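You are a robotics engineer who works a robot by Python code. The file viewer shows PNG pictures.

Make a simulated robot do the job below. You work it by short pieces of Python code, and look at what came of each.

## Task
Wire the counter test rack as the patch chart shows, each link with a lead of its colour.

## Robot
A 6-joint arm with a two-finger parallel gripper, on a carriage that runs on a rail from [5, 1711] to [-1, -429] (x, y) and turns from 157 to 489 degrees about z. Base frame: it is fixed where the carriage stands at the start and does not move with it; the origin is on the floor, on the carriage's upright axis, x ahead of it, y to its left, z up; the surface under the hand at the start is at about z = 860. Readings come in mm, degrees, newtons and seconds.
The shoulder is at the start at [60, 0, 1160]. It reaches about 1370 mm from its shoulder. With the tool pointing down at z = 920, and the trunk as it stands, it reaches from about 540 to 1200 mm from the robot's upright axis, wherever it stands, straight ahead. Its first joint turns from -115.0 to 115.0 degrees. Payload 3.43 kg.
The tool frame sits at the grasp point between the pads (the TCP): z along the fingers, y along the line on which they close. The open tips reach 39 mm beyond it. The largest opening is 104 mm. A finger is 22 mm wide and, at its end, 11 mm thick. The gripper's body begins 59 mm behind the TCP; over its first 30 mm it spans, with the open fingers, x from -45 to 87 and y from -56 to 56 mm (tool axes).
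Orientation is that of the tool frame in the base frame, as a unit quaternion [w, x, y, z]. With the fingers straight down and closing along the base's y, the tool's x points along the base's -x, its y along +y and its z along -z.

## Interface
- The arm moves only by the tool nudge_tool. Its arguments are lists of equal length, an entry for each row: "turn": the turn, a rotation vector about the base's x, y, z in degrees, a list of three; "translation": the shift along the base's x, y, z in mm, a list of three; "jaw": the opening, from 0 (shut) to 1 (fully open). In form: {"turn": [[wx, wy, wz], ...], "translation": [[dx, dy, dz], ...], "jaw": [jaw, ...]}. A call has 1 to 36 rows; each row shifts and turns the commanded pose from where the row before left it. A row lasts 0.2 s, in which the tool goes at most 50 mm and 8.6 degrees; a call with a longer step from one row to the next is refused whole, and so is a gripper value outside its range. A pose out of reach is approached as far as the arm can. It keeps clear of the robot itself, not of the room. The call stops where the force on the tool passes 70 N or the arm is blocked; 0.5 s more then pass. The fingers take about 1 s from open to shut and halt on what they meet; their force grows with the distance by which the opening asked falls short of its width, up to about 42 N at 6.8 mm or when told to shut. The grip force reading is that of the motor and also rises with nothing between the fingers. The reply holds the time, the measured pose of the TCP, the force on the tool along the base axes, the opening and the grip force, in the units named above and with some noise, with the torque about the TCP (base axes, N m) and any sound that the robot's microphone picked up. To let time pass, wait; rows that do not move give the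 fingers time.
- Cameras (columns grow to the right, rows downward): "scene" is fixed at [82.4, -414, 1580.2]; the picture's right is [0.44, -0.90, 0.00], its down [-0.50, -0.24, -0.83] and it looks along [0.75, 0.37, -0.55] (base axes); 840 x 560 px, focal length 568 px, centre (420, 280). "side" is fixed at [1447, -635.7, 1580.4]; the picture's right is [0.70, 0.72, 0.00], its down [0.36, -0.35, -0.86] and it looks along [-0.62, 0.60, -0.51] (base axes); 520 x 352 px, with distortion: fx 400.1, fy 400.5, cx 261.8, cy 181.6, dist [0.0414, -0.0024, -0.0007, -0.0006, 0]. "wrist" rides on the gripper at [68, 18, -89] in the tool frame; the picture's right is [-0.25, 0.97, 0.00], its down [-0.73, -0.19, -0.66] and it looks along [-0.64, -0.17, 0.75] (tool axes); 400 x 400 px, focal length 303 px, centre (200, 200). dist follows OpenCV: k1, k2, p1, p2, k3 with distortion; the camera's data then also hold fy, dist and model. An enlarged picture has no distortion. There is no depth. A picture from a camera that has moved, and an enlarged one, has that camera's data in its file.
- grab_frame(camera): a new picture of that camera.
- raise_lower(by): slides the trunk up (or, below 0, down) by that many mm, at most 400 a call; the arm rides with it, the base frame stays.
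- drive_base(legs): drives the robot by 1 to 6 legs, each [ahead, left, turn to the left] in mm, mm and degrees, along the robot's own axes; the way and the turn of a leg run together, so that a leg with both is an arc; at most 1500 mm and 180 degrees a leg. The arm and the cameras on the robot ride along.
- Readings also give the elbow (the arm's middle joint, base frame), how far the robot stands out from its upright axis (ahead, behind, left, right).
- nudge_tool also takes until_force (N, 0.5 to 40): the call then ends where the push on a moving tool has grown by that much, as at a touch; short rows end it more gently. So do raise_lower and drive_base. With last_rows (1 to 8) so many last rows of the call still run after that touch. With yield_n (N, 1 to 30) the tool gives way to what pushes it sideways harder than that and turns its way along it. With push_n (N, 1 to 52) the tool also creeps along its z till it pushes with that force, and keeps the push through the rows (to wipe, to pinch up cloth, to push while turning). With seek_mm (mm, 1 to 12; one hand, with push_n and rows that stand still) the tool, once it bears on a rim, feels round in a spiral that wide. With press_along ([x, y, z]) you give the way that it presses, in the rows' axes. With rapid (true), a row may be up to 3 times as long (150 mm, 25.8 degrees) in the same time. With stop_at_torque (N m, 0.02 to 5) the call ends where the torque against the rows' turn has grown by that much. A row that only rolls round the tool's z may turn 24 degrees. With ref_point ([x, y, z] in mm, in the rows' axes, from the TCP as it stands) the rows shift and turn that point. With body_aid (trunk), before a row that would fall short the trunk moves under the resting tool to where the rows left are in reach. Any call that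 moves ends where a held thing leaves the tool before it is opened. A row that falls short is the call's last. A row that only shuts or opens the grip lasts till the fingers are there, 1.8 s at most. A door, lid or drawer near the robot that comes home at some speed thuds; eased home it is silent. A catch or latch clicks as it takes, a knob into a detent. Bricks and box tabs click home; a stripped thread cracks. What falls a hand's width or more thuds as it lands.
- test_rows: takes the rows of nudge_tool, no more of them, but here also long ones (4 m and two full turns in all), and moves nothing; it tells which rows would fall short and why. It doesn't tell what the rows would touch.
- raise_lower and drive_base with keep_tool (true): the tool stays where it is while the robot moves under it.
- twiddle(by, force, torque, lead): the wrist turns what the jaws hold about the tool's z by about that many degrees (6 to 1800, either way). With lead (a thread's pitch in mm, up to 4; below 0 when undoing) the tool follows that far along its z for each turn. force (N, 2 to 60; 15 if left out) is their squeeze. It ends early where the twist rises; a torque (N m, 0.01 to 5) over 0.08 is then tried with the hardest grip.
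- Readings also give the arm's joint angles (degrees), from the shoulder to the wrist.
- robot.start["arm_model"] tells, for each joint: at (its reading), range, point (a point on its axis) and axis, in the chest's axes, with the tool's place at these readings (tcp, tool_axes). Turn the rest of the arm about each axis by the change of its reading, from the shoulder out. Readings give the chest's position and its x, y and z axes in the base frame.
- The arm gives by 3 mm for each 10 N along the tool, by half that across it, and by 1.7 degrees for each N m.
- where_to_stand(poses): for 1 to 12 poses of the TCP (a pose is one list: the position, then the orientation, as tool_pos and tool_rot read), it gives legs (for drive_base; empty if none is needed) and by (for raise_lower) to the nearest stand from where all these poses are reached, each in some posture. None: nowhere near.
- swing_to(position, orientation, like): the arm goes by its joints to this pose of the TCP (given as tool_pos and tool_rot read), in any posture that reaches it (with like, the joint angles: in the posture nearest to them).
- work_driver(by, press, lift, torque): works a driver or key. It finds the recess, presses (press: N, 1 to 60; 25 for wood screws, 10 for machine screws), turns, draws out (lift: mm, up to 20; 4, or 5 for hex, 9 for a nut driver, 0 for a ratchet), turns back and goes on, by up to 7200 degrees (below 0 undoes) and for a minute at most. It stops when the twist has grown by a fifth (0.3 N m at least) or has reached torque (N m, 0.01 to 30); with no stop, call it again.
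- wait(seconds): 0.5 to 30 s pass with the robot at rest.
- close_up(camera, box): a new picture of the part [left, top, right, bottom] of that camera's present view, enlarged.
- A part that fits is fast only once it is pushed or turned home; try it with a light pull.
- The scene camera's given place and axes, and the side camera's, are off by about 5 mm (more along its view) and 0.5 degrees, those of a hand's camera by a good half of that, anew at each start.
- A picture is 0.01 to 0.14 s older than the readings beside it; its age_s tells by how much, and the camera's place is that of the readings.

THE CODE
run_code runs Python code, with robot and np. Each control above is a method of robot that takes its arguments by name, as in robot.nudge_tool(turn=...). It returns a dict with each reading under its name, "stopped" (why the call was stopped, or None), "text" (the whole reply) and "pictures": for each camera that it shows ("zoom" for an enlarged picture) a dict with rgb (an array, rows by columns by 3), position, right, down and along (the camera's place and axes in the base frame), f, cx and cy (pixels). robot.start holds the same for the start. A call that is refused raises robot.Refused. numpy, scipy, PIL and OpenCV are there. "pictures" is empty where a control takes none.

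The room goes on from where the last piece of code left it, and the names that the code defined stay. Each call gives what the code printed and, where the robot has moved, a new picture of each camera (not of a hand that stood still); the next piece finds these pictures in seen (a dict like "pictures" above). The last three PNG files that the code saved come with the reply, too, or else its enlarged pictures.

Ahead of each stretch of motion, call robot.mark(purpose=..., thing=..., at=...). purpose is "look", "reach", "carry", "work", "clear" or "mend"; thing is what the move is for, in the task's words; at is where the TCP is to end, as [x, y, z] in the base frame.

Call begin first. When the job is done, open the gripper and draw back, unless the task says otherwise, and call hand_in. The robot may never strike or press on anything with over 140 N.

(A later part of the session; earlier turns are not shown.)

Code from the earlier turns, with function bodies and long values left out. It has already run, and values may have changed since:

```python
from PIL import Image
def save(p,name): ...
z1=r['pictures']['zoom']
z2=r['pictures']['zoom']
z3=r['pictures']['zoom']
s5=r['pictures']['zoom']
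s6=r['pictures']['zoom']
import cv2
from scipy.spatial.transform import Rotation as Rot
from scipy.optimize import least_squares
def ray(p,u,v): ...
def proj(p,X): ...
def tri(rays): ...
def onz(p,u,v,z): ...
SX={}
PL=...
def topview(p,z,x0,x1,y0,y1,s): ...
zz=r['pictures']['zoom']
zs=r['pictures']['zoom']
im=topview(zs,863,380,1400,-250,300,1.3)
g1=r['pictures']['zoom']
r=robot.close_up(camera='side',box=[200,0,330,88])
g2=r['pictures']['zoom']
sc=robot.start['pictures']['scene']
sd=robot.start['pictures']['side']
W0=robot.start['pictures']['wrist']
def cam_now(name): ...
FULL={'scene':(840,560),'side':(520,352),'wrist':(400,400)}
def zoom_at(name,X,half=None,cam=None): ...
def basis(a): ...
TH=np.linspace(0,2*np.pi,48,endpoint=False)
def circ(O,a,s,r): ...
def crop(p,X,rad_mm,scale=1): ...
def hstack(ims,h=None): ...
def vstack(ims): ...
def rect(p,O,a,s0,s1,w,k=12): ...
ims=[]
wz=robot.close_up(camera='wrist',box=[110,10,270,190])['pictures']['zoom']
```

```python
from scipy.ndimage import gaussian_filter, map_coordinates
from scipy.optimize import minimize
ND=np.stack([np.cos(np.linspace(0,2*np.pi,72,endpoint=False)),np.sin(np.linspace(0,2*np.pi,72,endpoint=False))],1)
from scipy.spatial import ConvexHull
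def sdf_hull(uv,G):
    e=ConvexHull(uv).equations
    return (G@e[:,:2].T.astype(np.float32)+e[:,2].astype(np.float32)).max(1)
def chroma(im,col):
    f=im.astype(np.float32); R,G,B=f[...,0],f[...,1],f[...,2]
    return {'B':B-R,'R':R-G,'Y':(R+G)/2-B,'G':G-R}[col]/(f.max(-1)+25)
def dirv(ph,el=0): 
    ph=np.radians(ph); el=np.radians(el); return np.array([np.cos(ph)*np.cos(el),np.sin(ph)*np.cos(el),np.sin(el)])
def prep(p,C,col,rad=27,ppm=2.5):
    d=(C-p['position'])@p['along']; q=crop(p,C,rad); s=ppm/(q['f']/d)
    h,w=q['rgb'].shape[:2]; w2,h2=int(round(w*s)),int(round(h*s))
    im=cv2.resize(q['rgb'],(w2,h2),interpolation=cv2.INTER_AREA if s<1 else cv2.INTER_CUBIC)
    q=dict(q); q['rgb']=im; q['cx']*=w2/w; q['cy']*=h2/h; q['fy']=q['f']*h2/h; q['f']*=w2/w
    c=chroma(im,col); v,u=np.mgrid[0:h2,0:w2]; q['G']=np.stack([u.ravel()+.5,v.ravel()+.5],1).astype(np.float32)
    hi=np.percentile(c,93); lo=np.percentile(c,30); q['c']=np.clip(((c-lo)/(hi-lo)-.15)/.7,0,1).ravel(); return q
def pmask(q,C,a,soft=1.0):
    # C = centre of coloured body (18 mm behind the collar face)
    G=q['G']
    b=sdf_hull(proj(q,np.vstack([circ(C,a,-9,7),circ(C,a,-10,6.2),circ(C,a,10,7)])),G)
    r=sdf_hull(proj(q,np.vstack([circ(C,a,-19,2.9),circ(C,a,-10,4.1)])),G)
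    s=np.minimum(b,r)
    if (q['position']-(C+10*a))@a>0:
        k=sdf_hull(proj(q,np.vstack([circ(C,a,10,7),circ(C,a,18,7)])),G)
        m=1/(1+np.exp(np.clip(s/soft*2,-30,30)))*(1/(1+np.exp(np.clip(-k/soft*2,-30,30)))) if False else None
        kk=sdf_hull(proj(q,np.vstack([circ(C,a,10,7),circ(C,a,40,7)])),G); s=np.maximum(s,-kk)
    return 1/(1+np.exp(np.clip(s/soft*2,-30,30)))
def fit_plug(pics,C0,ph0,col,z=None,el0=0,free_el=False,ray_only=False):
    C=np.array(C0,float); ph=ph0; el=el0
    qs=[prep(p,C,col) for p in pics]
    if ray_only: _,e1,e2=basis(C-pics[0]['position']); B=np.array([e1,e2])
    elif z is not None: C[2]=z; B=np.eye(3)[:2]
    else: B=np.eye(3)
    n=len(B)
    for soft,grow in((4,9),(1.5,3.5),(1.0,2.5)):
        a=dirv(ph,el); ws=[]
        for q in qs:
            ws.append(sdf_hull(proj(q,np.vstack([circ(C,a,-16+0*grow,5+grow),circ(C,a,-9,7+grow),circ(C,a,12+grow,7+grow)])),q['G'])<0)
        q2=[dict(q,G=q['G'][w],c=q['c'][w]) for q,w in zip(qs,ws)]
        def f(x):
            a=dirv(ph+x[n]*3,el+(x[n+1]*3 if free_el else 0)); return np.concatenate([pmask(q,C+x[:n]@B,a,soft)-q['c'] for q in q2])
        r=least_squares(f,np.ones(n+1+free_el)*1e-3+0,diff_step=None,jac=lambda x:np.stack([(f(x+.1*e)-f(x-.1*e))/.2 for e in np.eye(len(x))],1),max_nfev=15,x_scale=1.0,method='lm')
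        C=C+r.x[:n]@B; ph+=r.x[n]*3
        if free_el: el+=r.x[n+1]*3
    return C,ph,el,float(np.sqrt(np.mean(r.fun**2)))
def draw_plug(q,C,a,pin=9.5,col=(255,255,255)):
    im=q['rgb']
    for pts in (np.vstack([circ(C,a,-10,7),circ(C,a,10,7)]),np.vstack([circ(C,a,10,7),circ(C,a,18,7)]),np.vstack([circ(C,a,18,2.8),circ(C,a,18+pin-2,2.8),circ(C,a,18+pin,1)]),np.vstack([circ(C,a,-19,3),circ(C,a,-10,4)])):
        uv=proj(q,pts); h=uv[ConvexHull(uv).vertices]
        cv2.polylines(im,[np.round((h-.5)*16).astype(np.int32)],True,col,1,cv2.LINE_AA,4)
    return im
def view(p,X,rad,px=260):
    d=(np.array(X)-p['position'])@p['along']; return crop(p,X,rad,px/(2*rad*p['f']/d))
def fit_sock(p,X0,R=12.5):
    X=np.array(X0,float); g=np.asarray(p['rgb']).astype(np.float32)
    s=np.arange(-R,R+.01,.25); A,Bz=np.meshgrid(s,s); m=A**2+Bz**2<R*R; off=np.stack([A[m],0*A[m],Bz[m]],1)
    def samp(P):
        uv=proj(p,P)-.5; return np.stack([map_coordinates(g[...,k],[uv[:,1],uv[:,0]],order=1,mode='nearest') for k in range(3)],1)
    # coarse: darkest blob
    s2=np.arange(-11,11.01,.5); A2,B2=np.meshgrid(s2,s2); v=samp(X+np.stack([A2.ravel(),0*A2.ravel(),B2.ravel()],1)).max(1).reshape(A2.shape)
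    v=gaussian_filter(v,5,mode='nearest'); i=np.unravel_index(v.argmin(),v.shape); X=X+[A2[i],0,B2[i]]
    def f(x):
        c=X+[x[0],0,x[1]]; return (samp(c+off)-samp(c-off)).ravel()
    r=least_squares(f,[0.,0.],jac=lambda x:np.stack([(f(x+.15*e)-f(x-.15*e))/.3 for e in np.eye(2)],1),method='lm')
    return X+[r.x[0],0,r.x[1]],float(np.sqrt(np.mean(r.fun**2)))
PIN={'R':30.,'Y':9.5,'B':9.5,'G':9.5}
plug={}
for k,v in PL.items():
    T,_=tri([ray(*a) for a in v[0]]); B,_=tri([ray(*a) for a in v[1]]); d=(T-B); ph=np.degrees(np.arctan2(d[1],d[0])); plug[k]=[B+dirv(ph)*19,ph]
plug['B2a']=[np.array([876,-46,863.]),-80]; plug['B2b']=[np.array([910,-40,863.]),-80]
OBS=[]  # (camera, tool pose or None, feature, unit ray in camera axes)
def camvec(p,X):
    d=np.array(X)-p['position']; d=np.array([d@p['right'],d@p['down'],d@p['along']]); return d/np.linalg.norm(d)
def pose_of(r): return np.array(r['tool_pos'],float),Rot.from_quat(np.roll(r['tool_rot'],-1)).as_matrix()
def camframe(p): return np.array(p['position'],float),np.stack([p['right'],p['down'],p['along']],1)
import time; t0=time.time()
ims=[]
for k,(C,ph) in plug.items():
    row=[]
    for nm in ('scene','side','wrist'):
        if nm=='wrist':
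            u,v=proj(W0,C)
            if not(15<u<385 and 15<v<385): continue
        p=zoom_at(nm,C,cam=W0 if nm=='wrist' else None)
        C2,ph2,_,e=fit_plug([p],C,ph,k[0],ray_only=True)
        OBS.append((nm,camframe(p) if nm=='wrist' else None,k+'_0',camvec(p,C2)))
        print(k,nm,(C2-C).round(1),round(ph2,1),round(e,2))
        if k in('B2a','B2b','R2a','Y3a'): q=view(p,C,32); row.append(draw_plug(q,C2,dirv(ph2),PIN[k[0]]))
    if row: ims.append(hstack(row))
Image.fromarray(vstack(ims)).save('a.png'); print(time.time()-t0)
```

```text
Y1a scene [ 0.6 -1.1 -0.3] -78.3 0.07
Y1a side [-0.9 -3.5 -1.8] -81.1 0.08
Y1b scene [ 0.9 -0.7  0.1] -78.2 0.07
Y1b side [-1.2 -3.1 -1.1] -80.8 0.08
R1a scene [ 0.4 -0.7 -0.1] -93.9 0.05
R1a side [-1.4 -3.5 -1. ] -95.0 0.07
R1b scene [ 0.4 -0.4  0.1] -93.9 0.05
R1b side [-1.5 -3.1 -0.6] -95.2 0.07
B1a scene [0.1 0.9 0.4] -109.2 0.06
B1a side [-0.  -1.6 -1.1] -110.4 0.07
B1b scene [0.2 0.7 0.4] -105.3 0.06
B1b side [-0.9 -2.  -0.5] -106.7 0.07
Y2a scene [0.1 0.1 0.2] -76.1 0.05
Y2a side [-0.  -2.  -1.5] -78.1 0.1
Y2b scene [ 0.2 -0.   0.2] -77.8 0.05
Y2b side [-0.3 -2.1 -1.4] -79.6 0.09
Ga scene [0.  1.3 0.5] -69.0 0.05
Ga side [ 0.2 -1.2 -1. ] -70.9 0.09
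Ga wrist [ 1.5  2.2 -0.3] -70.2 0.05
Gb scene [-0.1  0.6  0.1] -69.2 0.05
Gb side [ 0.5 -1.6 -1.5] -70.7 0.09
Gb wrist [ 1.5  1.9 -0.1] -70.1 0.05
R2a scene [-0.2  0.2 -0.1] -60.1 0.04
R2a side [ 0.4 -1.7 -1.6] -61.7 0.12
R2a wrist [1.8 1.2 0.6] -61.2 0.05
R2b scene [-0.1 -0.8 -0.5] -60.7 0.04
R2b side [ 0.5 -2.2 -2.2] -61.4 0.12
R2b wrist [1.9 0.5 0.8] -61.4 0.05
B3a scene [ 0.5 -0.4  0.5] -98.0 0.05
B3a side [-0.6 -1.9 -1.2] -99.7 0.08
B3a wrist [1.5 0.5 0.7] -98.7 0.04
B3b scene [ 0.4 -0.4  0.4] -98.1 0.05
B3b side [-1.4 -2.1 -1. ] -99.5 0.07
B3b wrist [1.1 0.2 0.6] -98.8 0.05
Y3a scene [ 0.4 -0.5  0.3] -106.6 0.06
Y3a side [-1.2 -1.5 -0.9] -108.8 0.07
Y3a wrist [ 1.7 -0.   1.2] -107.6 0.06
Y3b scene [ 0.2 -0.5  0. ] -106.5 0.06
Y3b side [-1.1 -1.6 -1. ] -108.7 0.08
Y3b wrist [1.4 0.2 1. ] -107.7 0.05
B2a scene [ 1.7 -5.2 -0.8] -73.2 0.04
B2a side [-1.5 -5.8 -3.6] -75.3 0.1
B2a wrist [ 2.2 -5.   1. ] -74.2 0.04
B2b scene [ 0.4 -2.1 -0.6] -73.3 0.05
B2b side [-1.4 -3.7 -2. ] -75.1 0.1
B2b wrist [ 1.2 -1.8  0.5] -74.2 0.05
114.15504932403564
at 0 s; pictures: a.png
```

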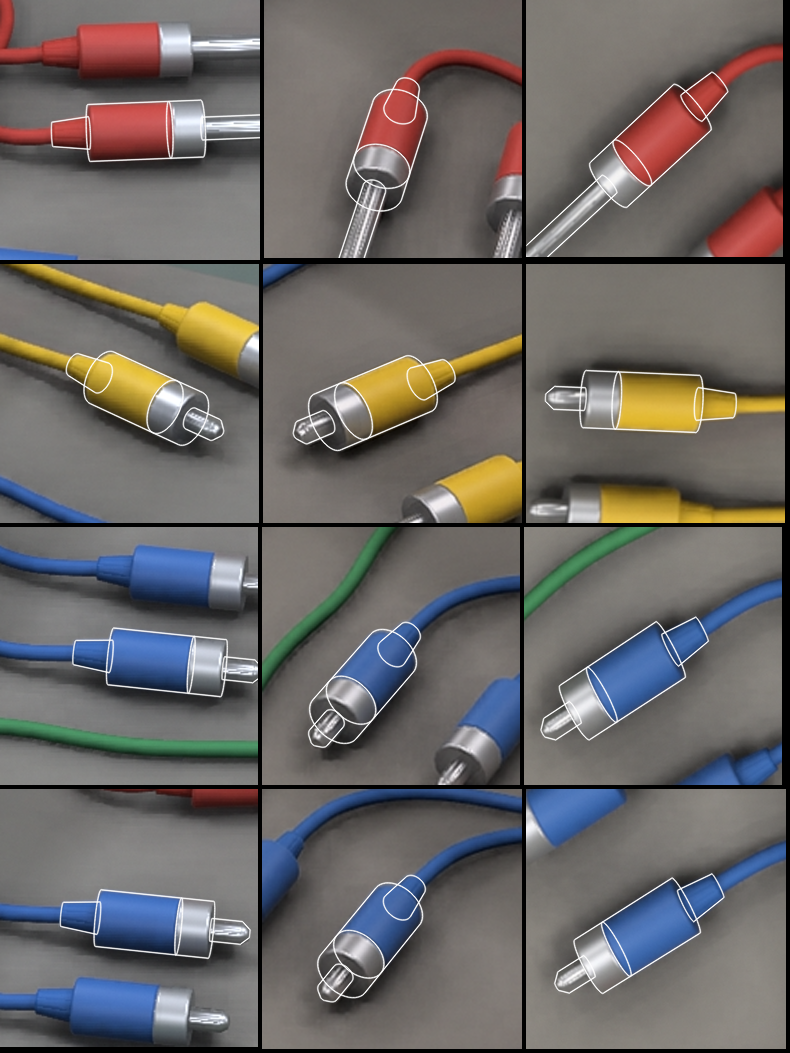

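```python
t0=time.time()
for k,X in SX.items():
    out=[]
    for nm in ('scene','side'):
        p=zoom_at(nm,X); X2,e=fit_sock(p,X); OBS.append((nm,None,k,camvec(p,X2))); out+=[(X2-X).round(1),round(e,1)]
    print(k,*out)
print(time.time()-t0)
def corr_frame(fr,x):
    o,R=fr; return o+R@x[:3], R@Rot.from_rotvec(np.radians(x[3:6])).as_matrix()
FIX={'scene':camframe(sc),'side':camframe(sd)}
CAL={n:np.zeros(6) for n in('scene','side','wrist')}
FEAT={k:v.copy() for k,v in SX.items()}; FEAT.update({k+'_0':v[0].copy() for k,v in plug.items()})
ANCH={}  # feature -> (position, sigma[3])
def ba(verbose=True):
    names=sorted({o[2] for o in OBS}); ix={n:i for i,n in enumerate(names)}; cams=['scene','side','wrist']
    ci=np.array([cams.index(o[0]) for o in OBS]); fi=np.array([ix[o[2]] for o in OBS])
    O0=np.array([(o[1] or FIX[o[0]])[0] for o in OBS]); R0=np.array([(o[1] or FIX[o[0]])[1] for o in OBS]); V=np.array([o[3] for o in OBS])
    sig=np.array([{'scene':.25,'side':.35,'wrist':.35}[o[0]]*(1 if o[2] in SX else 1.6) for o in OBS])
    sk=[ix[n] for n in names if n in SX]; lo=[ix[n] for n in names if n in SX and SX[n][2]<950]; up=[ix[n] for n in names if n in SX and SX[n][2]>950]; pk=[ix[n] for n in names if n.endswith('_0')]
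    def f(x,det=False):
        c=x[:18].reshape(3,6); P=x[18:].reshape(-1,3); dR=Rot.from_rotvec(np.radians(c[:,3:])).as_matrix()
        O=O0+np.einsum('nij,nj->ni',R0,c[ci,:3]); D=np.einsum('nij,njk,nk->ni',R0,dR[ci],V)
        e=np.cross(P[fi]-O,D)
        if det: return np.linalg.norm(e,axis=1)
        A=np.c_[P[sk,0],np.ones(len(sk))]; py=P[sk,1]-A@np.linalg.lstsq(A,P[sk,1],rcond=None)[0]
        r=[(e/sig[:,None]).ravel(),(c[:2,:3]/[4,4,6]).ravel(),(c[:2,3:]/.4).ravel(),c[2,:3]/2.5,c[2,3:]/.25,py/.1,(P[lo,2]-P[lo,2].mean())/.1,(P[up,2]-P[up,2].mean())/.1,(P[pk,2]-P[pk,2].mean())/.4]
        for n,(X,s) in ANCH.items(): r.append((P[ix[n]]-X)/s)
        return np.concatenate(r)
    x0=np.concatenate([CAL[c] for c in cams]+[FEAT[n] for n in names])
    r=least_squares(f,x0,loss='soft_l1',f_scale=2,max_nfev=30)
    for i,c in enumerate(cams): CAL[c]=r.x[6*i:6*i+6]
    for n in names: FEAT[n]=r.x[18+3*ix[n]:21+3*ix[n]]
    e=f(r.x,True)
    if verbose:
        for i,c in enumerate(cams): print(c,CAL[c].round(2),'rms',np.sqrt(np.mean(e[ci==i]**2)).round(2),'max',e[ci==i].max().round(2))
    return e
def cal(p,name=None):
    q=dict(p); name=name or p['name']; o,R=corr_frame(camframe(p),CAL[name]); q['position']=o; q['right'],q['down'],q['along']=R.T; q['name']=name; return q
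e=ba()
for n,X in FEAT.items(): print(n,X.round(1))
```

```text
HVA [-0.6  0.   2. ] 18.3 [-1.1  0.  -2.8] 14.1
HVB [-0.7  0.   1.5] 19.2 [-1.3  0.  -2.5] 15.0
FBIAS [-0.7  0.   1.8] 18.0 [-1.5  0.  -2.6] 13.7
FOUT [-0.7  0.   1.4] 13.7 [-1.3  0.  -2.1] 9.8
SBIAS [-1.2  0.   2.3] 19.3 [-0.7  0.  -1.7] 15.2
SOUT [-0.6  0.   1.3] 14.3 [-1.1  0.  -2. ] 9.5
AINA [-1.4  0.   1.8] 14.0 [-0.4  0.  -2. ] 10.6
AOUTA [-1.1  0.   1.9] 14.8 [-0.1  0.  -1.6] 10.0
AINB [-1.3  0.   1.5] 13.6 [-0.5  0.  -1.7] 11.5
AOUTB [-1.   0.   1.5] 14.7 [-0.6  0.  -1.6] 9.5
NINA [-1.1  0.   1.8] 12.9 [-0.3  0.  -1.5] 10.9
NOUTA [-0.7  0.   1.3] 14.4 [-0.6  0.  -1.6] 9.3
NINB [-1.   0.   1.4] 14.1 [-0.6  0.  -1.4] 10.7
NOUTB [-1.3  0.   1.2] 14.2 [-0.4  0.  -1.3] 10.1
CINA [-1.4  0.   1.3] 13.4 [-0.3  0.  -1.5] 11.5
CINB [-0.1  0.   0.8] 14.5 [-0.5  0.  -1.4] 11.2
CGATE [-0.5  0.   0.7] 15.1 [-0.2  0.  -1.3] 10.8
TSTART [-1.5  0.   1.3] 14.7 [-0.4  0.  -1.3] 11.1
TGATE [-1.3  0.   0.7] 13.1 [ 0.1  0.  -1.2] 11.5
66.73328757286072
scene [ 2.57  2.81  3.09  0.25 -0.12  0.48] rms 0.05 max 0.1
side [ 1.67 -0.85 -0.08  0.16  0.09  0.2 ] rms 0.08 max 0.16
wrist [ 0.18  0.04 -1.13  0.02 -0.08  0.09] rms 0.1 max 0.17
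HVA [564.  158.9 993.7]
HVB [564.  158.9 923.2]
FBIAS [634.5 158.6 993.7]
FOUT [678.6 158.4 923.2]
SBIAS [727.  158.2 993.7]
SOUT [771.2 158.  923.2]
AINA [819.5 157.8 993.7]
AOUTA [863.7 157.6 993.7]
AINB [819.6 157.8 923.2]
AOUTB [863.8 157.6 923.2]
NINA [912.1 157.3 993.7]
NOUTA [956.2 157.1 993.7]
NINB [912.1 157.3 923.2]
NOUTB [956.3 157.1 923.2]
CINA [1004.6  156.9  993.7]
CINB [1004.7  156.9  923.2]
CGATE [1048.8  156.7  923.2]
TSTART [1119.2  156.4  993.7]
TGATE [1119.3  156.4  923.2]
Y1a_0 [466.8 -33.1 865.2]
Y1b_0 [500.3 -26.7 865.2]
R1a_0 [567.5 -65.7 865.2]
R1b_0 [601.7 -68.5 865.3]
B1a_0 [ 683.4 -121.7  865.3]
B1b_0 [ 715.4 -133.   865.3]
Y2a_0 [758.3 -70.5 865.3]
Y2b_0 [788.9 -52.7 865.3]
Ga_0 [ 851.8 -150.1  865.3]
Gb_0 [ 884.2 -142.9  865.3]
R2a_0 [973.7 -38.1 865.3]
R2b_0 [1003.7  -21.7  865.3]
B3a_0 [1066.3  -82.4  865.3]
B3b_0 [1100.   -88.   865.3]
Y3a_0 [1167.5    9.5  865.3]
Y3b_0 [ 1.2001e+03 -1.2000e+00  8.6530e+02]
B2a_0 [877.  -50.7 865.3]
B2b_0 [909.9 -41.6 865.3]
at 0 s; pictures: 104_zoom.png, 105_zoom.png, 106_zoom.png
```

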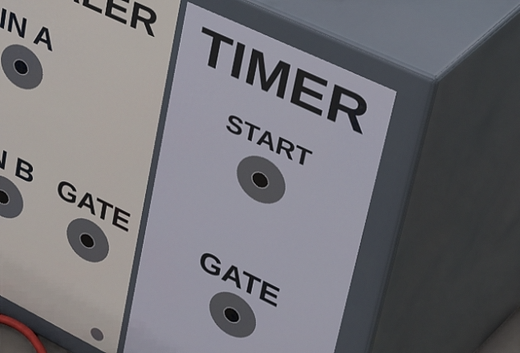

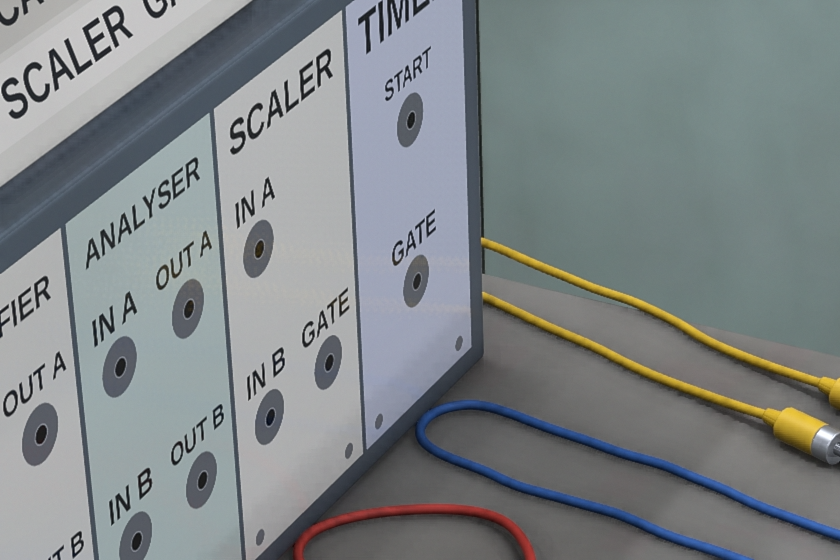

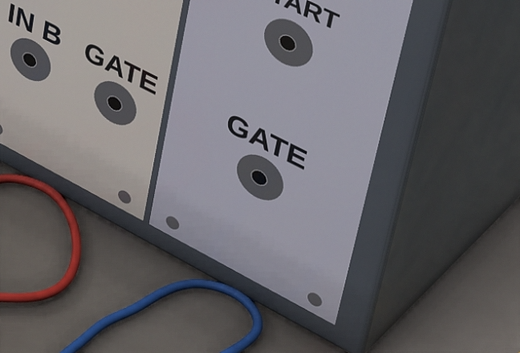

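```python
from scipy.interpolate import PchipInterpolator
def Rtool(ph,t,roll=0):
    f=dirv(ph); t=np.radians(t); dn=np.array([0,0,-1.]); z=f*np.sin(t)+dn*np.cos(t); x=-f*np.cos(t)+dn*np.sin(t)
    return Rot.from_rotvec(f*np.radians(roll)).as_matrix()@np.stack([x,np.cross(z,x),z],1)
def angles(R):
    y=R[:,1]; f=np.cross(y,[0,0,1.]); f/=np.linalg.norm(f); ph=np.degrees(np.arctan2(f[1],f[0]))
    roll=np.degrees(np.arcsin(y[2])); R0=Rot.from_rotvec(-f*np.radians(roll)).as_matrix()@R
    return ph,np.degrees(np.arctan2(R0[:,2]@f,-R0[2,2])),roll
GZ=np.array([0,0,37.])
ST={'r':robot.start,'jaw':1.0}
def cur(): return pose_of(ST['r'])
def curkey(g=None):
    g=GZ if g is None else g; p,R=cur(); return np.r_[p+R@g,angles(R),ST['jaw']]
def key2pose(k,g): R=Rtool(*k[3:6]); return k[:3]-R@g,R
def plan(keys,g=None,vmax=42,wmax=8.2,start=None,ramp=3,smooth=0.04,nmin=3):
    g=GZ if g is None else g
    K=np.array([curkey(g) if start is None else start]+[np.array(k,float) for k in keys])
    d=np.maximum(np.linalg.norm(np.diff(K[:,:3],axis=0),axis=1)/vmax,np.linalg.norm(np.diff(K[:,3:6],axis=0),axis=1)/wmax)+1e-3
    s=np.r_[0,np.cumsum(d)]; u=np.linspace(0,s[-1],400); D=PchipInterpolator(s,K)(u)
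    P=[key2pose(k,g) for k in D]; Pp=np.array([p[0] for p in P]); Rr=Rot.from_matrix(np.array([p[1] for p in P]))
    c=np.maximum(np.linalg.norm(np.diff(Pp,axis=0),axis=1)/vmax,np.degrees((Rr[1:]*Rr[:-1].inv()).magnitude())/wmax)+1e-9; c=np.r_[0,np.cumsum(c)]
    n=max(nmin,int(np.ceil(c[-1])))
    while True:
        w=np.minimum(1,np.minimum(np.arange(1,n+1),np.arange(n,0,-1))/(ramp+.5))
        if w.sum()>=c[-1]: break
        n+=1
    cc=np.r_[0,np.cumsum(w)]/w.sum()*c[-1]; uu=np.interp(cc,c,u); return PchipInterpolator(s,K)(uu),g
def rows(pl):
    D,g=pl; P=[key2pose(k,g) for k in D]
    return dict(turn=[np.degrees(Rot.from_matrix(b[1]@a[1].T).as_rotvec()).round(3).tolist() for a,b in zip(P,P[1:])],translation=[(b[0]-a[0]).round(3).tolist() for a,b in zip(P,P[1:])],jaw=[float(np.clip(k[6],0,1)) for k in D[1:]])
def quat(R): return np.roll(Rot.from_matrix(R).as_quat(),1).tolist()
TILT=22
for n in ['B2a','Y1a','Y1b','R1a','B3b','Y3a','Y3b']:
    k=np.r_[FEAT[n+'_0'],plug[n][1],TILT,0,.25]; p,R=key2pose(k,GZ); p0,R0=cur()
    r=robot.test_rows(turn=[np.degrees(Rot.from_matrix(R@R0.T).as_rotvec()).tolist()],translation=[(p-p0).tolist()],jaw=[.25]); print(n,r['text'])
for n in ['HVB','HVA','AOUTB','TGATE']:
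    k=np.r_[FEAT[n]-[0,18,0],90,TILT,0,.25]; p,R=key2pose(k,GZ); p0,R0=cur()
    r=robot.test_rows(turn=[np.degrees(Rot.from_matrix(R@R0.T).as_rotvec()).tolist()],translation=[(p-p0).tolist()],jaw=[.25]); print(n,r['text'])
print(curkey())
```

```text
B2a every row is in reach
Y1a would fall short: row 1 (row 1: joint 3, 6 at its end (1 is at the shoulder); short by 158.0 mm and 22.0 degrees; the last pose is in reach with the trunk moved by 200.0 mm; with body_aid the robot looks for a place from which the rows are in reach)
Y1b would fall short: row 1 (row 1: joint 6 at its end (1 is at the shoulder); short by 137.0 mm and 20.0 degrees; the last pose is in reach with the trunk moved by 150.0 mm; with body_aid the robot looks for a place from which the rows are in reach)
R1a would fall short: row 1 (row 1: joint 6 at its end (1 is at the shoulder); short by 81.0 mm and 14.0 degrees; another posture of the arm reaches the last pose; with body_aid the robot looks for a place from which the rows are in reach)
B3b every row is in reach
Y3a every row is in reach
Y3b would fall short: row 1 (row 1: the arm is stretched; short by 25.0 mm and 4.0 degrees; no clear posture reaches the last pose from here; with body_aid the robot looks for a place from which the rows are in reach)
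HVB would fall short: row 1 (row 1: joint 6 at its end (1 is at the shoulder); short by 52.0 mm and 9.0 degrees; another posture of the arm reaches the last pose; with body_aid the robot looks for a place from which the rows are in reach)
HVA every row is in reach
AOUTB every row is in reach
TGATE every row is in reach
[ 8.11300000e+02 -5.37399993e+00  1.34360007e+03 -0.00000000e+00
  0.00000000e+00 -1.14591521e-01  1.00000000e+00]
at 0 s; pictures: scene, wrist, side
```

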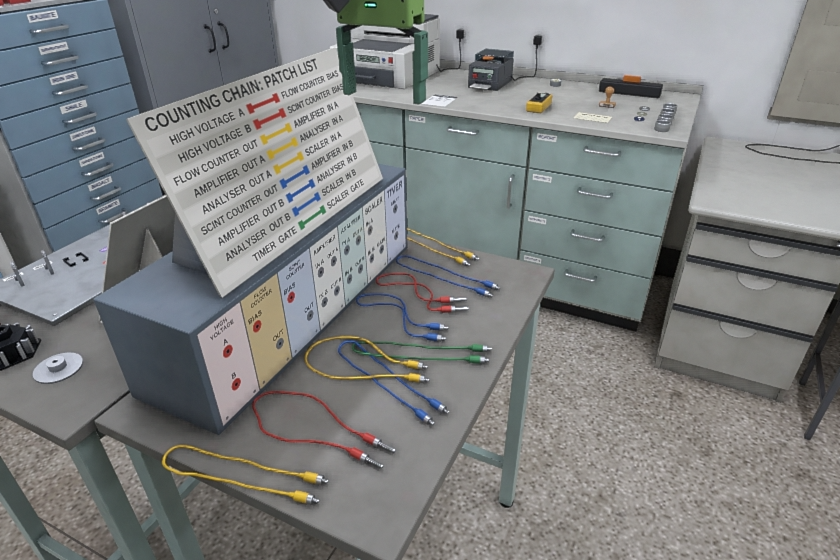

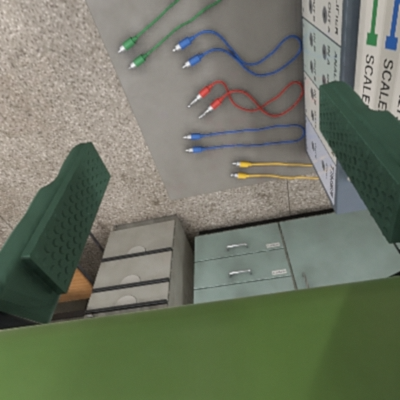

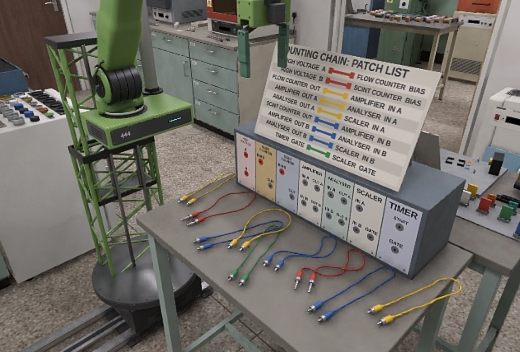

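```python
def run(pl,**kw):
    R=rows(pl) if isinstance(pl,tuple) else pl
    r=robot.nudge_tool(**R,**kw); ST['r']=r; ST['jaw']=R['jaw'][-1]
    print('rows',len(R['jaw']),'stop',r['stopped'],'key',curkey().round(2).tolist(),'F',r['wrist_force'],'M',r['moment'],'w',r['grip_width'],'gf',r['grip_force'],'J',r['joint angles'])
    return r
np.set_printoptions(suppress=True,linewidth=160)
C=FEAT['B2a_0']; ph=-74.5
k1=np.r_[C+[0,0,70],ph,TILT,0,23/104]
robot.mark(purpose='reach',thing='blue lead, first plug',at=key2pose(np.r_[C,ph,TILT,0,0],GZ)[0].tolist())
r=run(plan([np.r_[C+[-8,0,170],ph+8,TILT*.8,0,.3],k1]))
print(r['text'])
```

```text
rows 15 stop None key [875.98, -49.38, 935.67, -74.48, 21.92, 0.14, 0.22] F [-0.5, -0.7, 0.4] M [0.0, -0.01, -0.01] w 23.3 gf 0.1 J [-2.9, 50.1, 0.0, 105.4, -49.7, 28.5, 122.6]
time: 3.6
tool_pos: [872.2, -36.1, 970.0]
tool_rot: [0.152, 0.594, 0.781, -0.114]
wrist_force: [-0.5, -0.7, 0.4]
moment: [0.0, -0.01, -0.01]
grip_width: 23.3
grip_force: 0.1
joint angles: [-2.9, 50.1, 0.0, 105.4, -49.7, 28.5, 122.6]
elbow: [617.2, 29.8, 1567.9]
joints allow a turn about the tool's z of: [50.0, -290.0]
trunk travel left (down, up): [-775.0, 215.0]
robot x, y, heading: [-0.3, -4.4, 0.0]
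stands out: [927.0, 247.0, 1942.0, 659.0]
chest position: [-0.9, 0.2, 1158.2]
chest axes: [[1.0, 0.0, -0.0001], [0.0, 1.0, 0.0001], [0.0001, -0.0001, 1.0]]
at 4 s; pictures: scene, wrist, side
```

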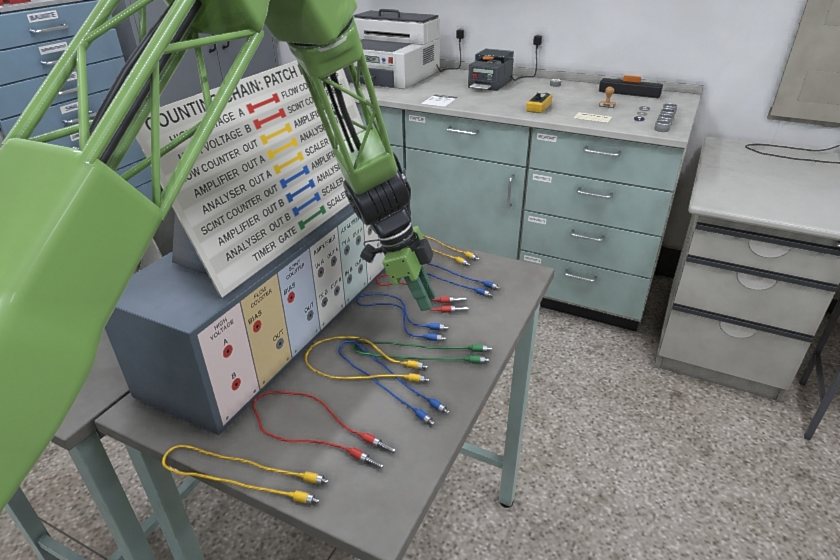

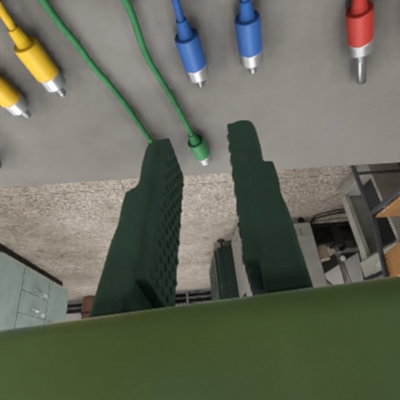

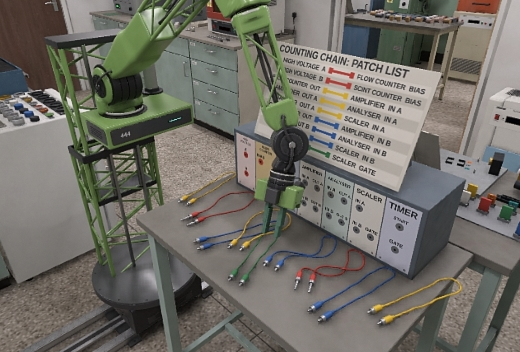

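```python
Wc=seen['wrist']
for k in ['B2a','B2b','Gb','Y2b']:
    C=FEAT[k+'_0']; p=zoom_at('wrist',C,half=55,cam=Wc); pc=cal(p)
    C2,ph2,_,e=fit_plug([pc],C,plug[k][1],k[0],ray_only=True); print(k,(C2-C).round(2),ph2,e)
    if k!='Gb': OBS.append(('wrist',camframe(p),k+'_0',camvec(pc,C2)))
e=ba(); print(e[-3:])
for n in ['B2a_0','B2b_0','AOUTB']: print(n,FEAT[n].round(1))
def draw_fingers(q,pose,w,col=(255,255,0),tip=39):
    p,R=pose; im=q['rgb']
    for s in(-1,1):
        V=np.array([[x,s*y,z] for x in(-11,11) for y in(w/2,w/2+11) for z in(0,tip)]); uv=proj(q,p+V@R.T)
        for i in range(8):
            for j in range(i):
                if bin(i^j).count('1')==1: cv2.line(im,tuple(np.round((uv[i]-.5)*16).astype(int).tolist()),tuple(np.round((uv[j]-.5)*16).astype(int).tolist()),col,1,cv2.LINE_AA,4)
    return im
p,R=cur(); X=p+R@[0,0,25]
ims=[]
for nm in('scene','side','wrist'):
    z=cal(zoom_at(nm,X,half=110 if nm=='wrist' else None,cam=Wc if nm=='wrist' else None)); q=view(z,X,40,480); ims.append(draw_fingers(q,cur(),23.3))
Image.fromarray(hstack(ims)).save('a.png')
X=p+R@[0,0,-120]
h1=cal(zoom_at('scene',X,half=150)); h2=cal(zoom_at('side',X,half=110))
ims=[]
for h in(h1,h2):
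    # resample in the tool's x-z plane
    A,Bz=np.meshgrid(np.arange(-140,140,.5),np.arange(-330,60,.5)); uv=proj(h,p+A[...,None]*R[:,0]+Bz[...,None]*R[:,2]).astype(np.float32)
    im=cv2.remap(np.asarray(h['rgb']).astype(np.uint8),uv[...,0]-.5,uv[...,1]-.5,cv2.INTER_CUBIC)
    for x in range(-100,140,50): cv2.line(im,((x+140)*2,0),((x+140)*2,780),(255,255,255),1); cv2.putText(im,str(x),((x+140)*2+2,12),0,.45,(255,255,0),1)
    for z in range(-300,60,50): cv2.line(im,(0,(z+330)*2),(560,(z+330)*2),(255,255,255),1); cv2.putText(im,str(z),(2,(z+330)*2-2),0,.45,(255,255,0),1)
    ims.append(im)
Image.fromarray(hstack(ims)).save('b.png'); save(h2,'c.png')
```

```text
B2a [ 0.36 -3.19  2.25] -74.39004823732255 0.05702790023259803
B2b [ 0.32 -3.24  2.16] -74.22046532090428 0.05204044924004949
Gb [ 0.37 -2.1   2.71] -70.39982183736605 0.13794063534720805
Y2b [ 0.65 -3.49  2.16] -78.65371398848701 0.05551331878343476
scene [ 4.07  2.38  3.03  0.25 -0.12  0.47] rms 0.05 max 0.08
side [-0.28 -1.88  1.2   0.17  0.06  0.19] rms 0.08 max 0.14
wrist [-1.11 -0.36 -2.16 -0.04 -0.17  0.02] rms 0.08 max 0.13
[0.02082905 0.03143459 0.13472888]
B2a_0 [875.7 -53.  867.8]
B2b_0 [908.5 -43.8 867.7]
AOUTB [862.4 154.7 925.5]
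at 4 s; pictures: a.png, b.png, c.png
```

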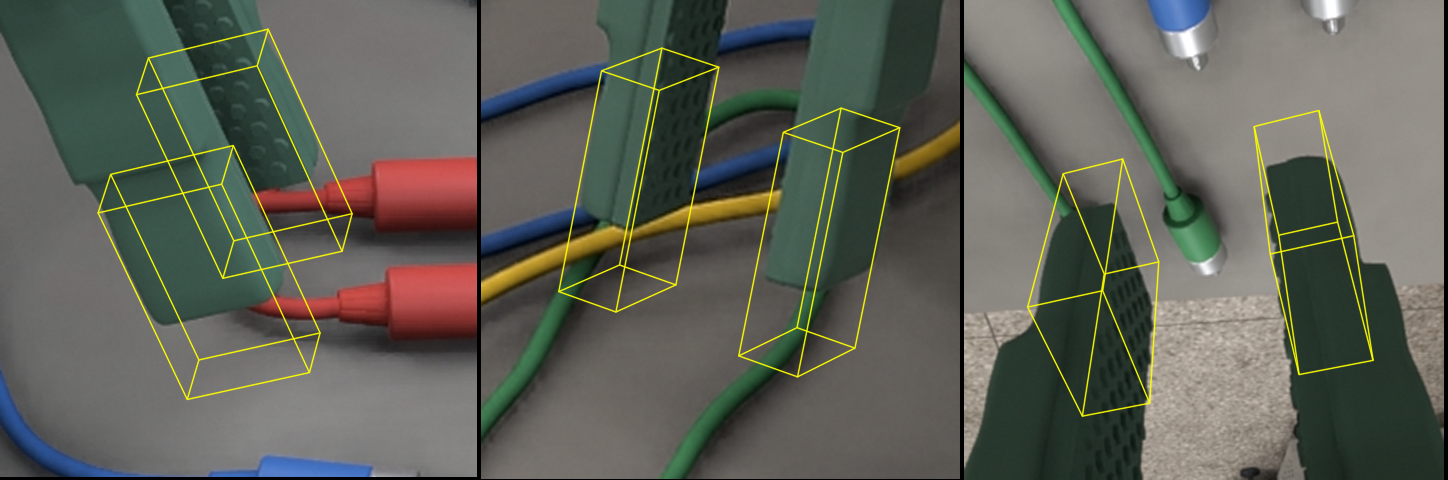

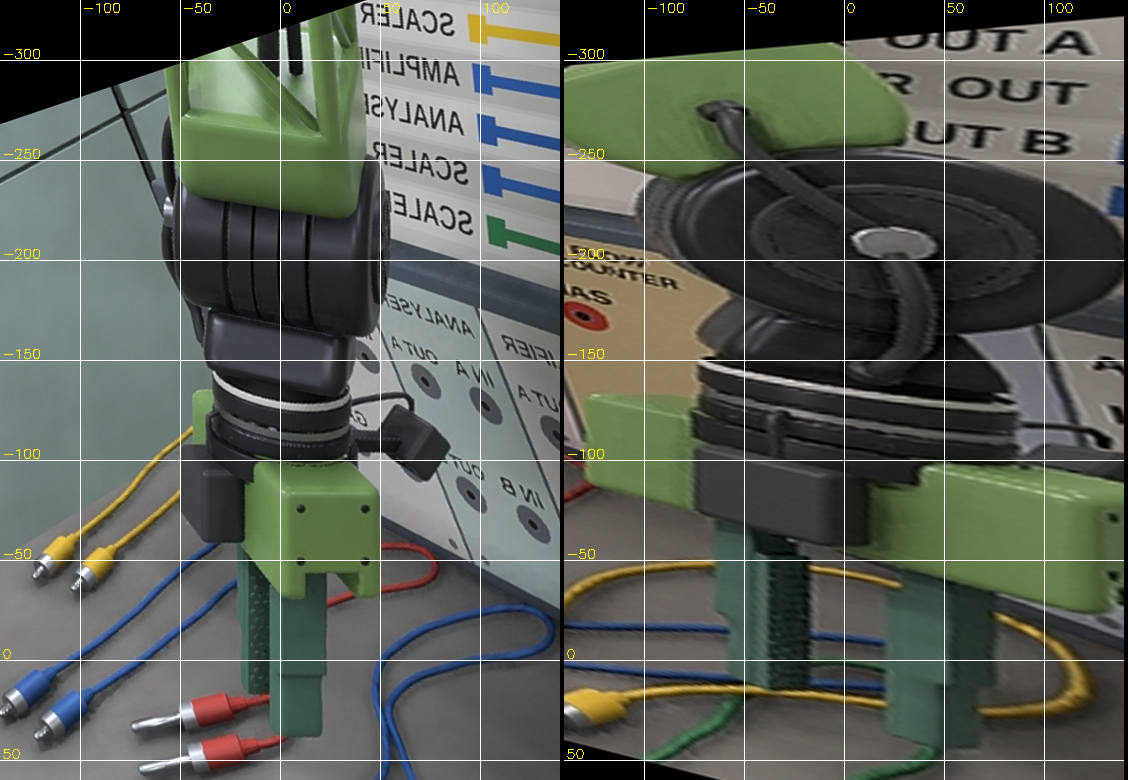

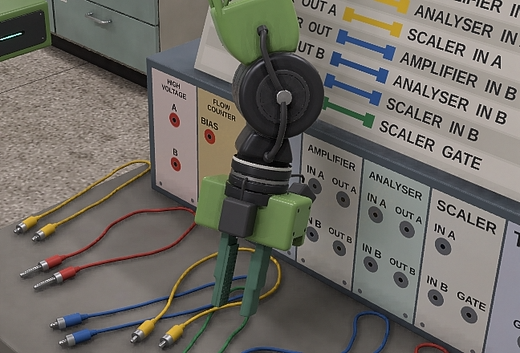

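```python
pose0=pose_of(robot.start); pose1=cur()
p,R=pose1
f1=zoom_at('scene',p+R@[0,0,-30]); f2=zoom_at('side',p+R@[0,0,-30])
f3=zoom_at('wrist',p+R@[0,0,15],half=100,cam=Wc)
Image.fromarray(hstack([draw_fingers(view(cal(g,n),pose0[0],90,700),pose0,104) for g,n in((g1,'scene'),(g2,'side'))])).save('a.png')
Image.fromarray(hstack([draw_fingers(view(cal(g),p+R@[0,0,-30],80,700),pose1,23.3,tip=25) for g in(f1,f2)])).save('b.png')
w0=cal(W0,'wrist'); w0['rgb']=cv2.resize(np.asarray(W0['rgb']).astype(np.uint8),None,fx=2,fy=2); w0['f']*=2; w0['cx']*=2; w0['cy']*=2
Image.fromarray(hstack([draw_fingers(w0,pose0,104),draw_fingers(view(cal(f3),p+R@[0,0,15],40,700),pose1,23.3,tip=25)])).save('c.png')
```

```text
at 4 s; pictures: a.png, b.png, c.png
```

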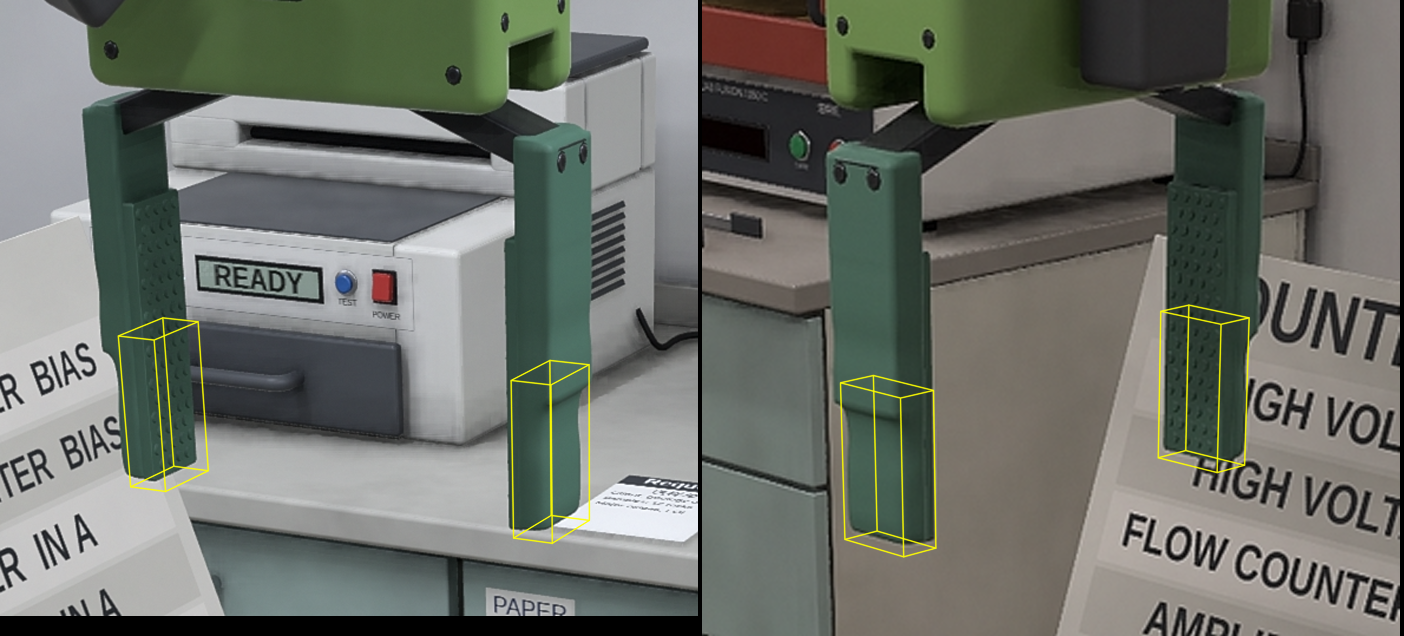

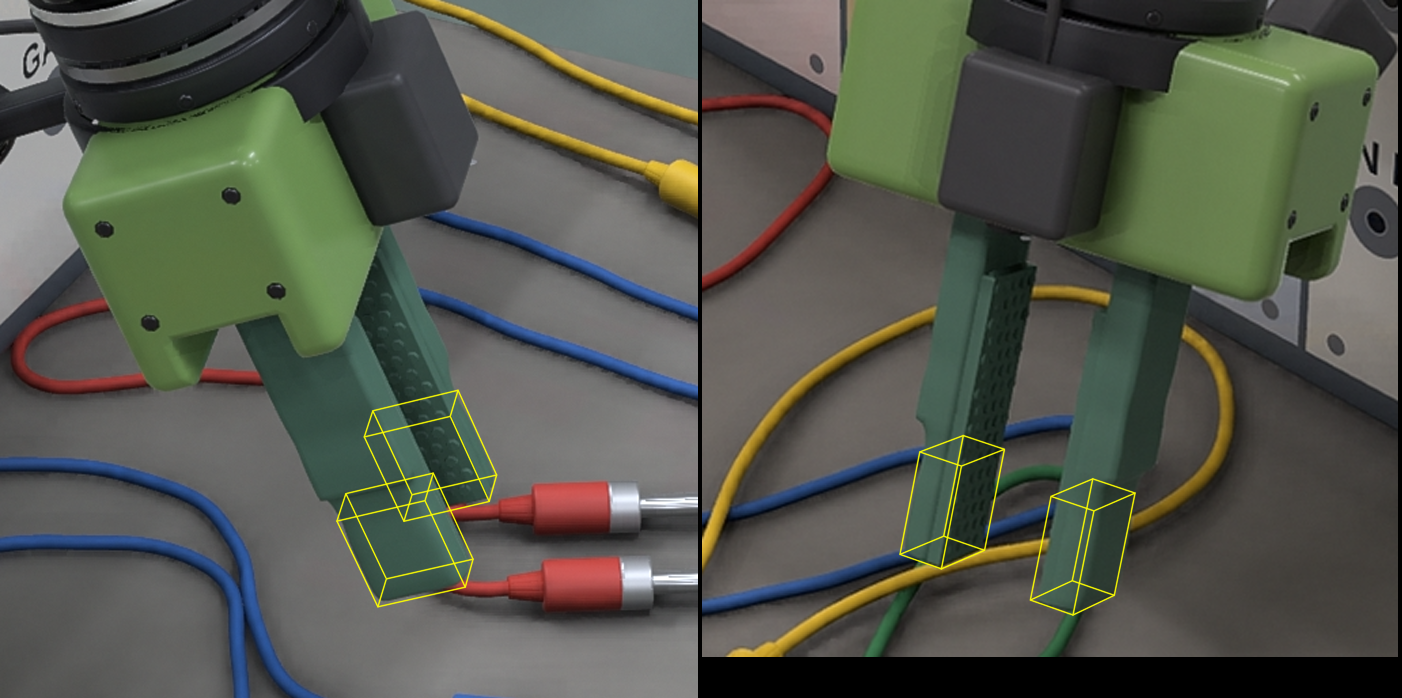

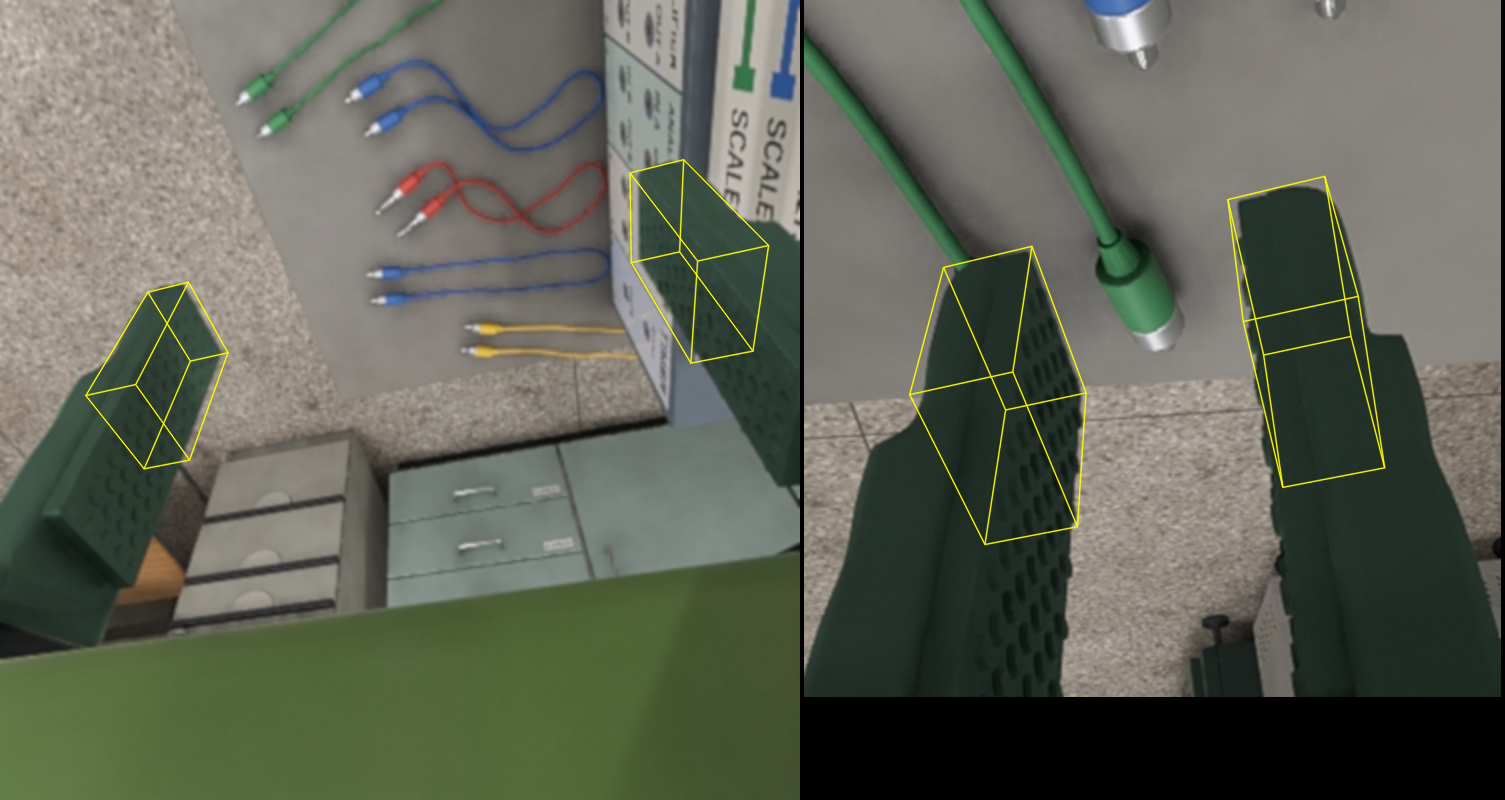

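```python
def blob(q,u,v,r=9):
    g=np.asarray(q['rgb']).astype(np.float32)[...,1]
    for _ in range(3):
        l,t=int(round(u))-r,int(round(v))-r; w=g[t:t+2*r+1,l:l+2*r+1]; bg=np.percentile(w,75); lo=np.percentile(w,5)
        m=(w<(bg+lo)/2).astype(np.uint8); m=cv2.morphologyEx(m,cv2.MORPH_CLOSE,np.ones((5,5),np.uint8))
        from scipy.ndimage import binary_fill_holes
        m=binary_fill_holes(m); vv,uu=np.nonzero(m); u,v=l+uu.mean()+.5,t+vv.mean()+.5
    return u,v
p,R=pose1
qa=view(cal(f1),p+R@[0,0,-30],80,700); qb=view(cal(f2),p+R@[0,0,-30],80,700)
qc=view(cal(g1,'scene'),pose0[0],90,700); qd=view(cal(g2,'side'),pose0[0],90,700)
oa=qa['rgb'].shape[1]+4; oc=qc['rgb'].shape[1]+4
SCR=[]
for q,nm,pose,sy,pts in[(qa,'scene',pose1,-1,[(104,229),(231,195),(150,323),(276,291)]),(qb,'side',pose1,1,[(1314-oa,111),(1367-oa,97),(1292-oa,219),(1345-oa,203)]),(qc,'scene',pose0,-1,[(505,22)]),(qd,'side',pose0,-1,[(842-oc,26),(929-oc,39)])]:
    for u,v in pts:
        u,v=blob(q,u,v,13); o,d=ray(q,u,v); ol=pose[1].T@(o-pose[0]); dl=pose[1].T@d; X=ol+dl*(sy*56-ol[1])/dl[1]
        print(nm,X.round(1)); SCR.append((nm,pose,(np.sign(X[0]),sy,int(X[2]>-88)),camvec(q,o+d)))
```

```text
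scene [  15.4  -56.  -103.8]
scene [ -14.7  -56.  -103.8]
scene [ 15.4 -56.  -79.2]
scene [-14.7 -56.  -79.2]
side [ -13.7   56.  -102.9]
side [  16.8   56.  -102.9]
side [-13.5  56.  -78.4]
side [ 20.3  56.  -77.5]
scene [ 19.2 -56.  -82.5]
side [ 14.5 -56.  -81.6]
side [-15.5 -56.  -81.6]
at 4 s; pictures: none, as the robot has not moved
```

```python
SCR=[s for i,s in enumerate(SCR) if i!=7]
TP=np.array([15.,56,-103.5,-79])
def ba(verbose=True):
    global TP
    names=sorted({o[2] for o in OBS}); ix={n:i for i,n in enumerate(names)}; cams=['scene','side','wrist']
    ci=np.array([cams.index(o[0]) for o in OBS]); fi=np.array([ix[o[2]] for o in OBS])
    O0=np.array([(o[1] or FIX[o[0]])[0] for o in OBS]); R0=np.array([(o[1] or FIX[o[0]])[1] for o in OBS]); V=np.array([o[3] for o in OBS])
    sig=np.array([{'scene':.15,'side':.2,'wrist':.5}[o[0]]*(1 if o[2] in SX else 1.6) for o in OBS])
    sk=[ix[n] for n in names if n in SX]; lo=[ix[n] for n in names if n in SX and SX[n][2]<950]; up=[ix[n] for n in names if n in SX and SX[n][2]>950]; pk=[ix[n] for n in names if n.endswith('_0')]
    def f(x,det=False):
        c=x[:18].reshape(3,6); tp=x[18:22]; P=x[22:].reshape(-1,3); dR=Rot.from_rotvec(np.radians(c[:,3:])).as_matrix()
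        O=O0+np.einsum('nij,nj->ni',R0,c[ci,:3]); D=np.einsum('nij,njk,nk->ni',R0,dR[ci],V)
        e=np.cross(P[fi]-O,D); es=[]
        for nm,pose,(sx,sy,k),v in SCR:
            i=cams.index(nm); o,R=FIX[nm]; es.append(np.cross(pose[0]+pose[1]@[sx*tp[0],sy*tp[1],tp[2+k]]-o-R@c[i,:3],R@dR[i]@v))
        es=np.array(es)
        if det: return np.linalg.norm(e,axis=1),np.linalg.norm(es,axis=1)
        A=np.c_[P[sk,0],np.ones(len(sk))]; py=P[sk,1]-A@np.linalg.lstsq(A,P[sk,1],rcond=None)[0]
        r=[(e/sig[:,None]).ravel(),es.ravel()/.5,[(tp[1]-56)/.7],(c[:2,:3]/[4,4,6]).ravel(),(c[:2,3:]/.4).ravel(),c[2,:3]/2.5,c[2,3:]/.25,py/.1,(P[lo,2]-P[lo,2].mean())/.1,(P[up,2]-P[up,2].mean())/.1,(P[pk,2]-P[pk,2].mean())/.3]
        for n,(X,s) in ANCH.items(): r.append((P[ix[n]]-X)/s)
        return np.concatenate(r)
    x0=np.concatenate([CAL[c] for c in cams]+[TP]+[FEAT[n] for n in names])
    r=least_squares(f,x0,loss='soft_l1',f_scale=2,max_nfev=30)
    for i,c in enumerate(cams): CAL[c]=r.x[6*i:6*i+6]
    TP=r.x[18:22]
    for n in names: FEAT[n]=r.x[22+3*ix[n]:25+3*ix[n]]
    e,es=f(r.x,True)
    if verbose:
        for i,c in enumerate(cams): print(c,CAL[c].round(2),'rms',np.sqrt(np.mean(e[ci==i]**2)).round(2),'max',e[ci==i].max().round(2))
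        print('screws',TP.round(1),es.round(2))
        cov=np.linalg.inv(r.jac.T@r.jac); i=22+3*ix['AOUTB']; print('sigma socket',np.sqrt(np.diag(cov)[i:i+3]).round(2))
    return e
e=ba()
for n in ['B2a_0','B2b_0','HVB','AOUTB','TGATE']: print(n,FEAT[n].round(1))
p,R=pose1
Image.fromarray(hstack([draw_fingers(view(cal(g),p+R@[0,0,15],35,480),pose1,23.3,tip=25) for g in(f1,f2,f3)])).save('a.png')
Image.fromarray(hstack([draw_fingers(view(cal(g,n),pose0[0],90,700),pose0,104) for g,n in((g1,'scene'),(g2,'side'))])).save('b.png')
```

```text
scene [ 5.97  3.7  10.09  0.3  -0.2   0.51] rms 0.03 max 0.08
side [-0.15 -1.34  7.74  0.16  0.03  0.17] rms 0.07 max 0.15
wrist [-1.43 -0.21 -0.13  0.08 -0.18 -0.01] rms 0.15 max 0.36
screws [  15.    55.7 -102.5  -78.2] [0.12 0.02 0.11 0.08 0.04 0.08 0.15 0.37 0.09 0.16]
sigma socket [0.58 0.68 1.61]
B2a_0 [875.4 -53.2 868.4]
B2b_0 [907.9 -44.1 868.4]
HVB [565.2 153.9 926. ]
AOUTB [862.2 152.9 926. ]
TGATE [1115.3  152.   926. ]
at 4 s; pictures: a.png, b.png
```

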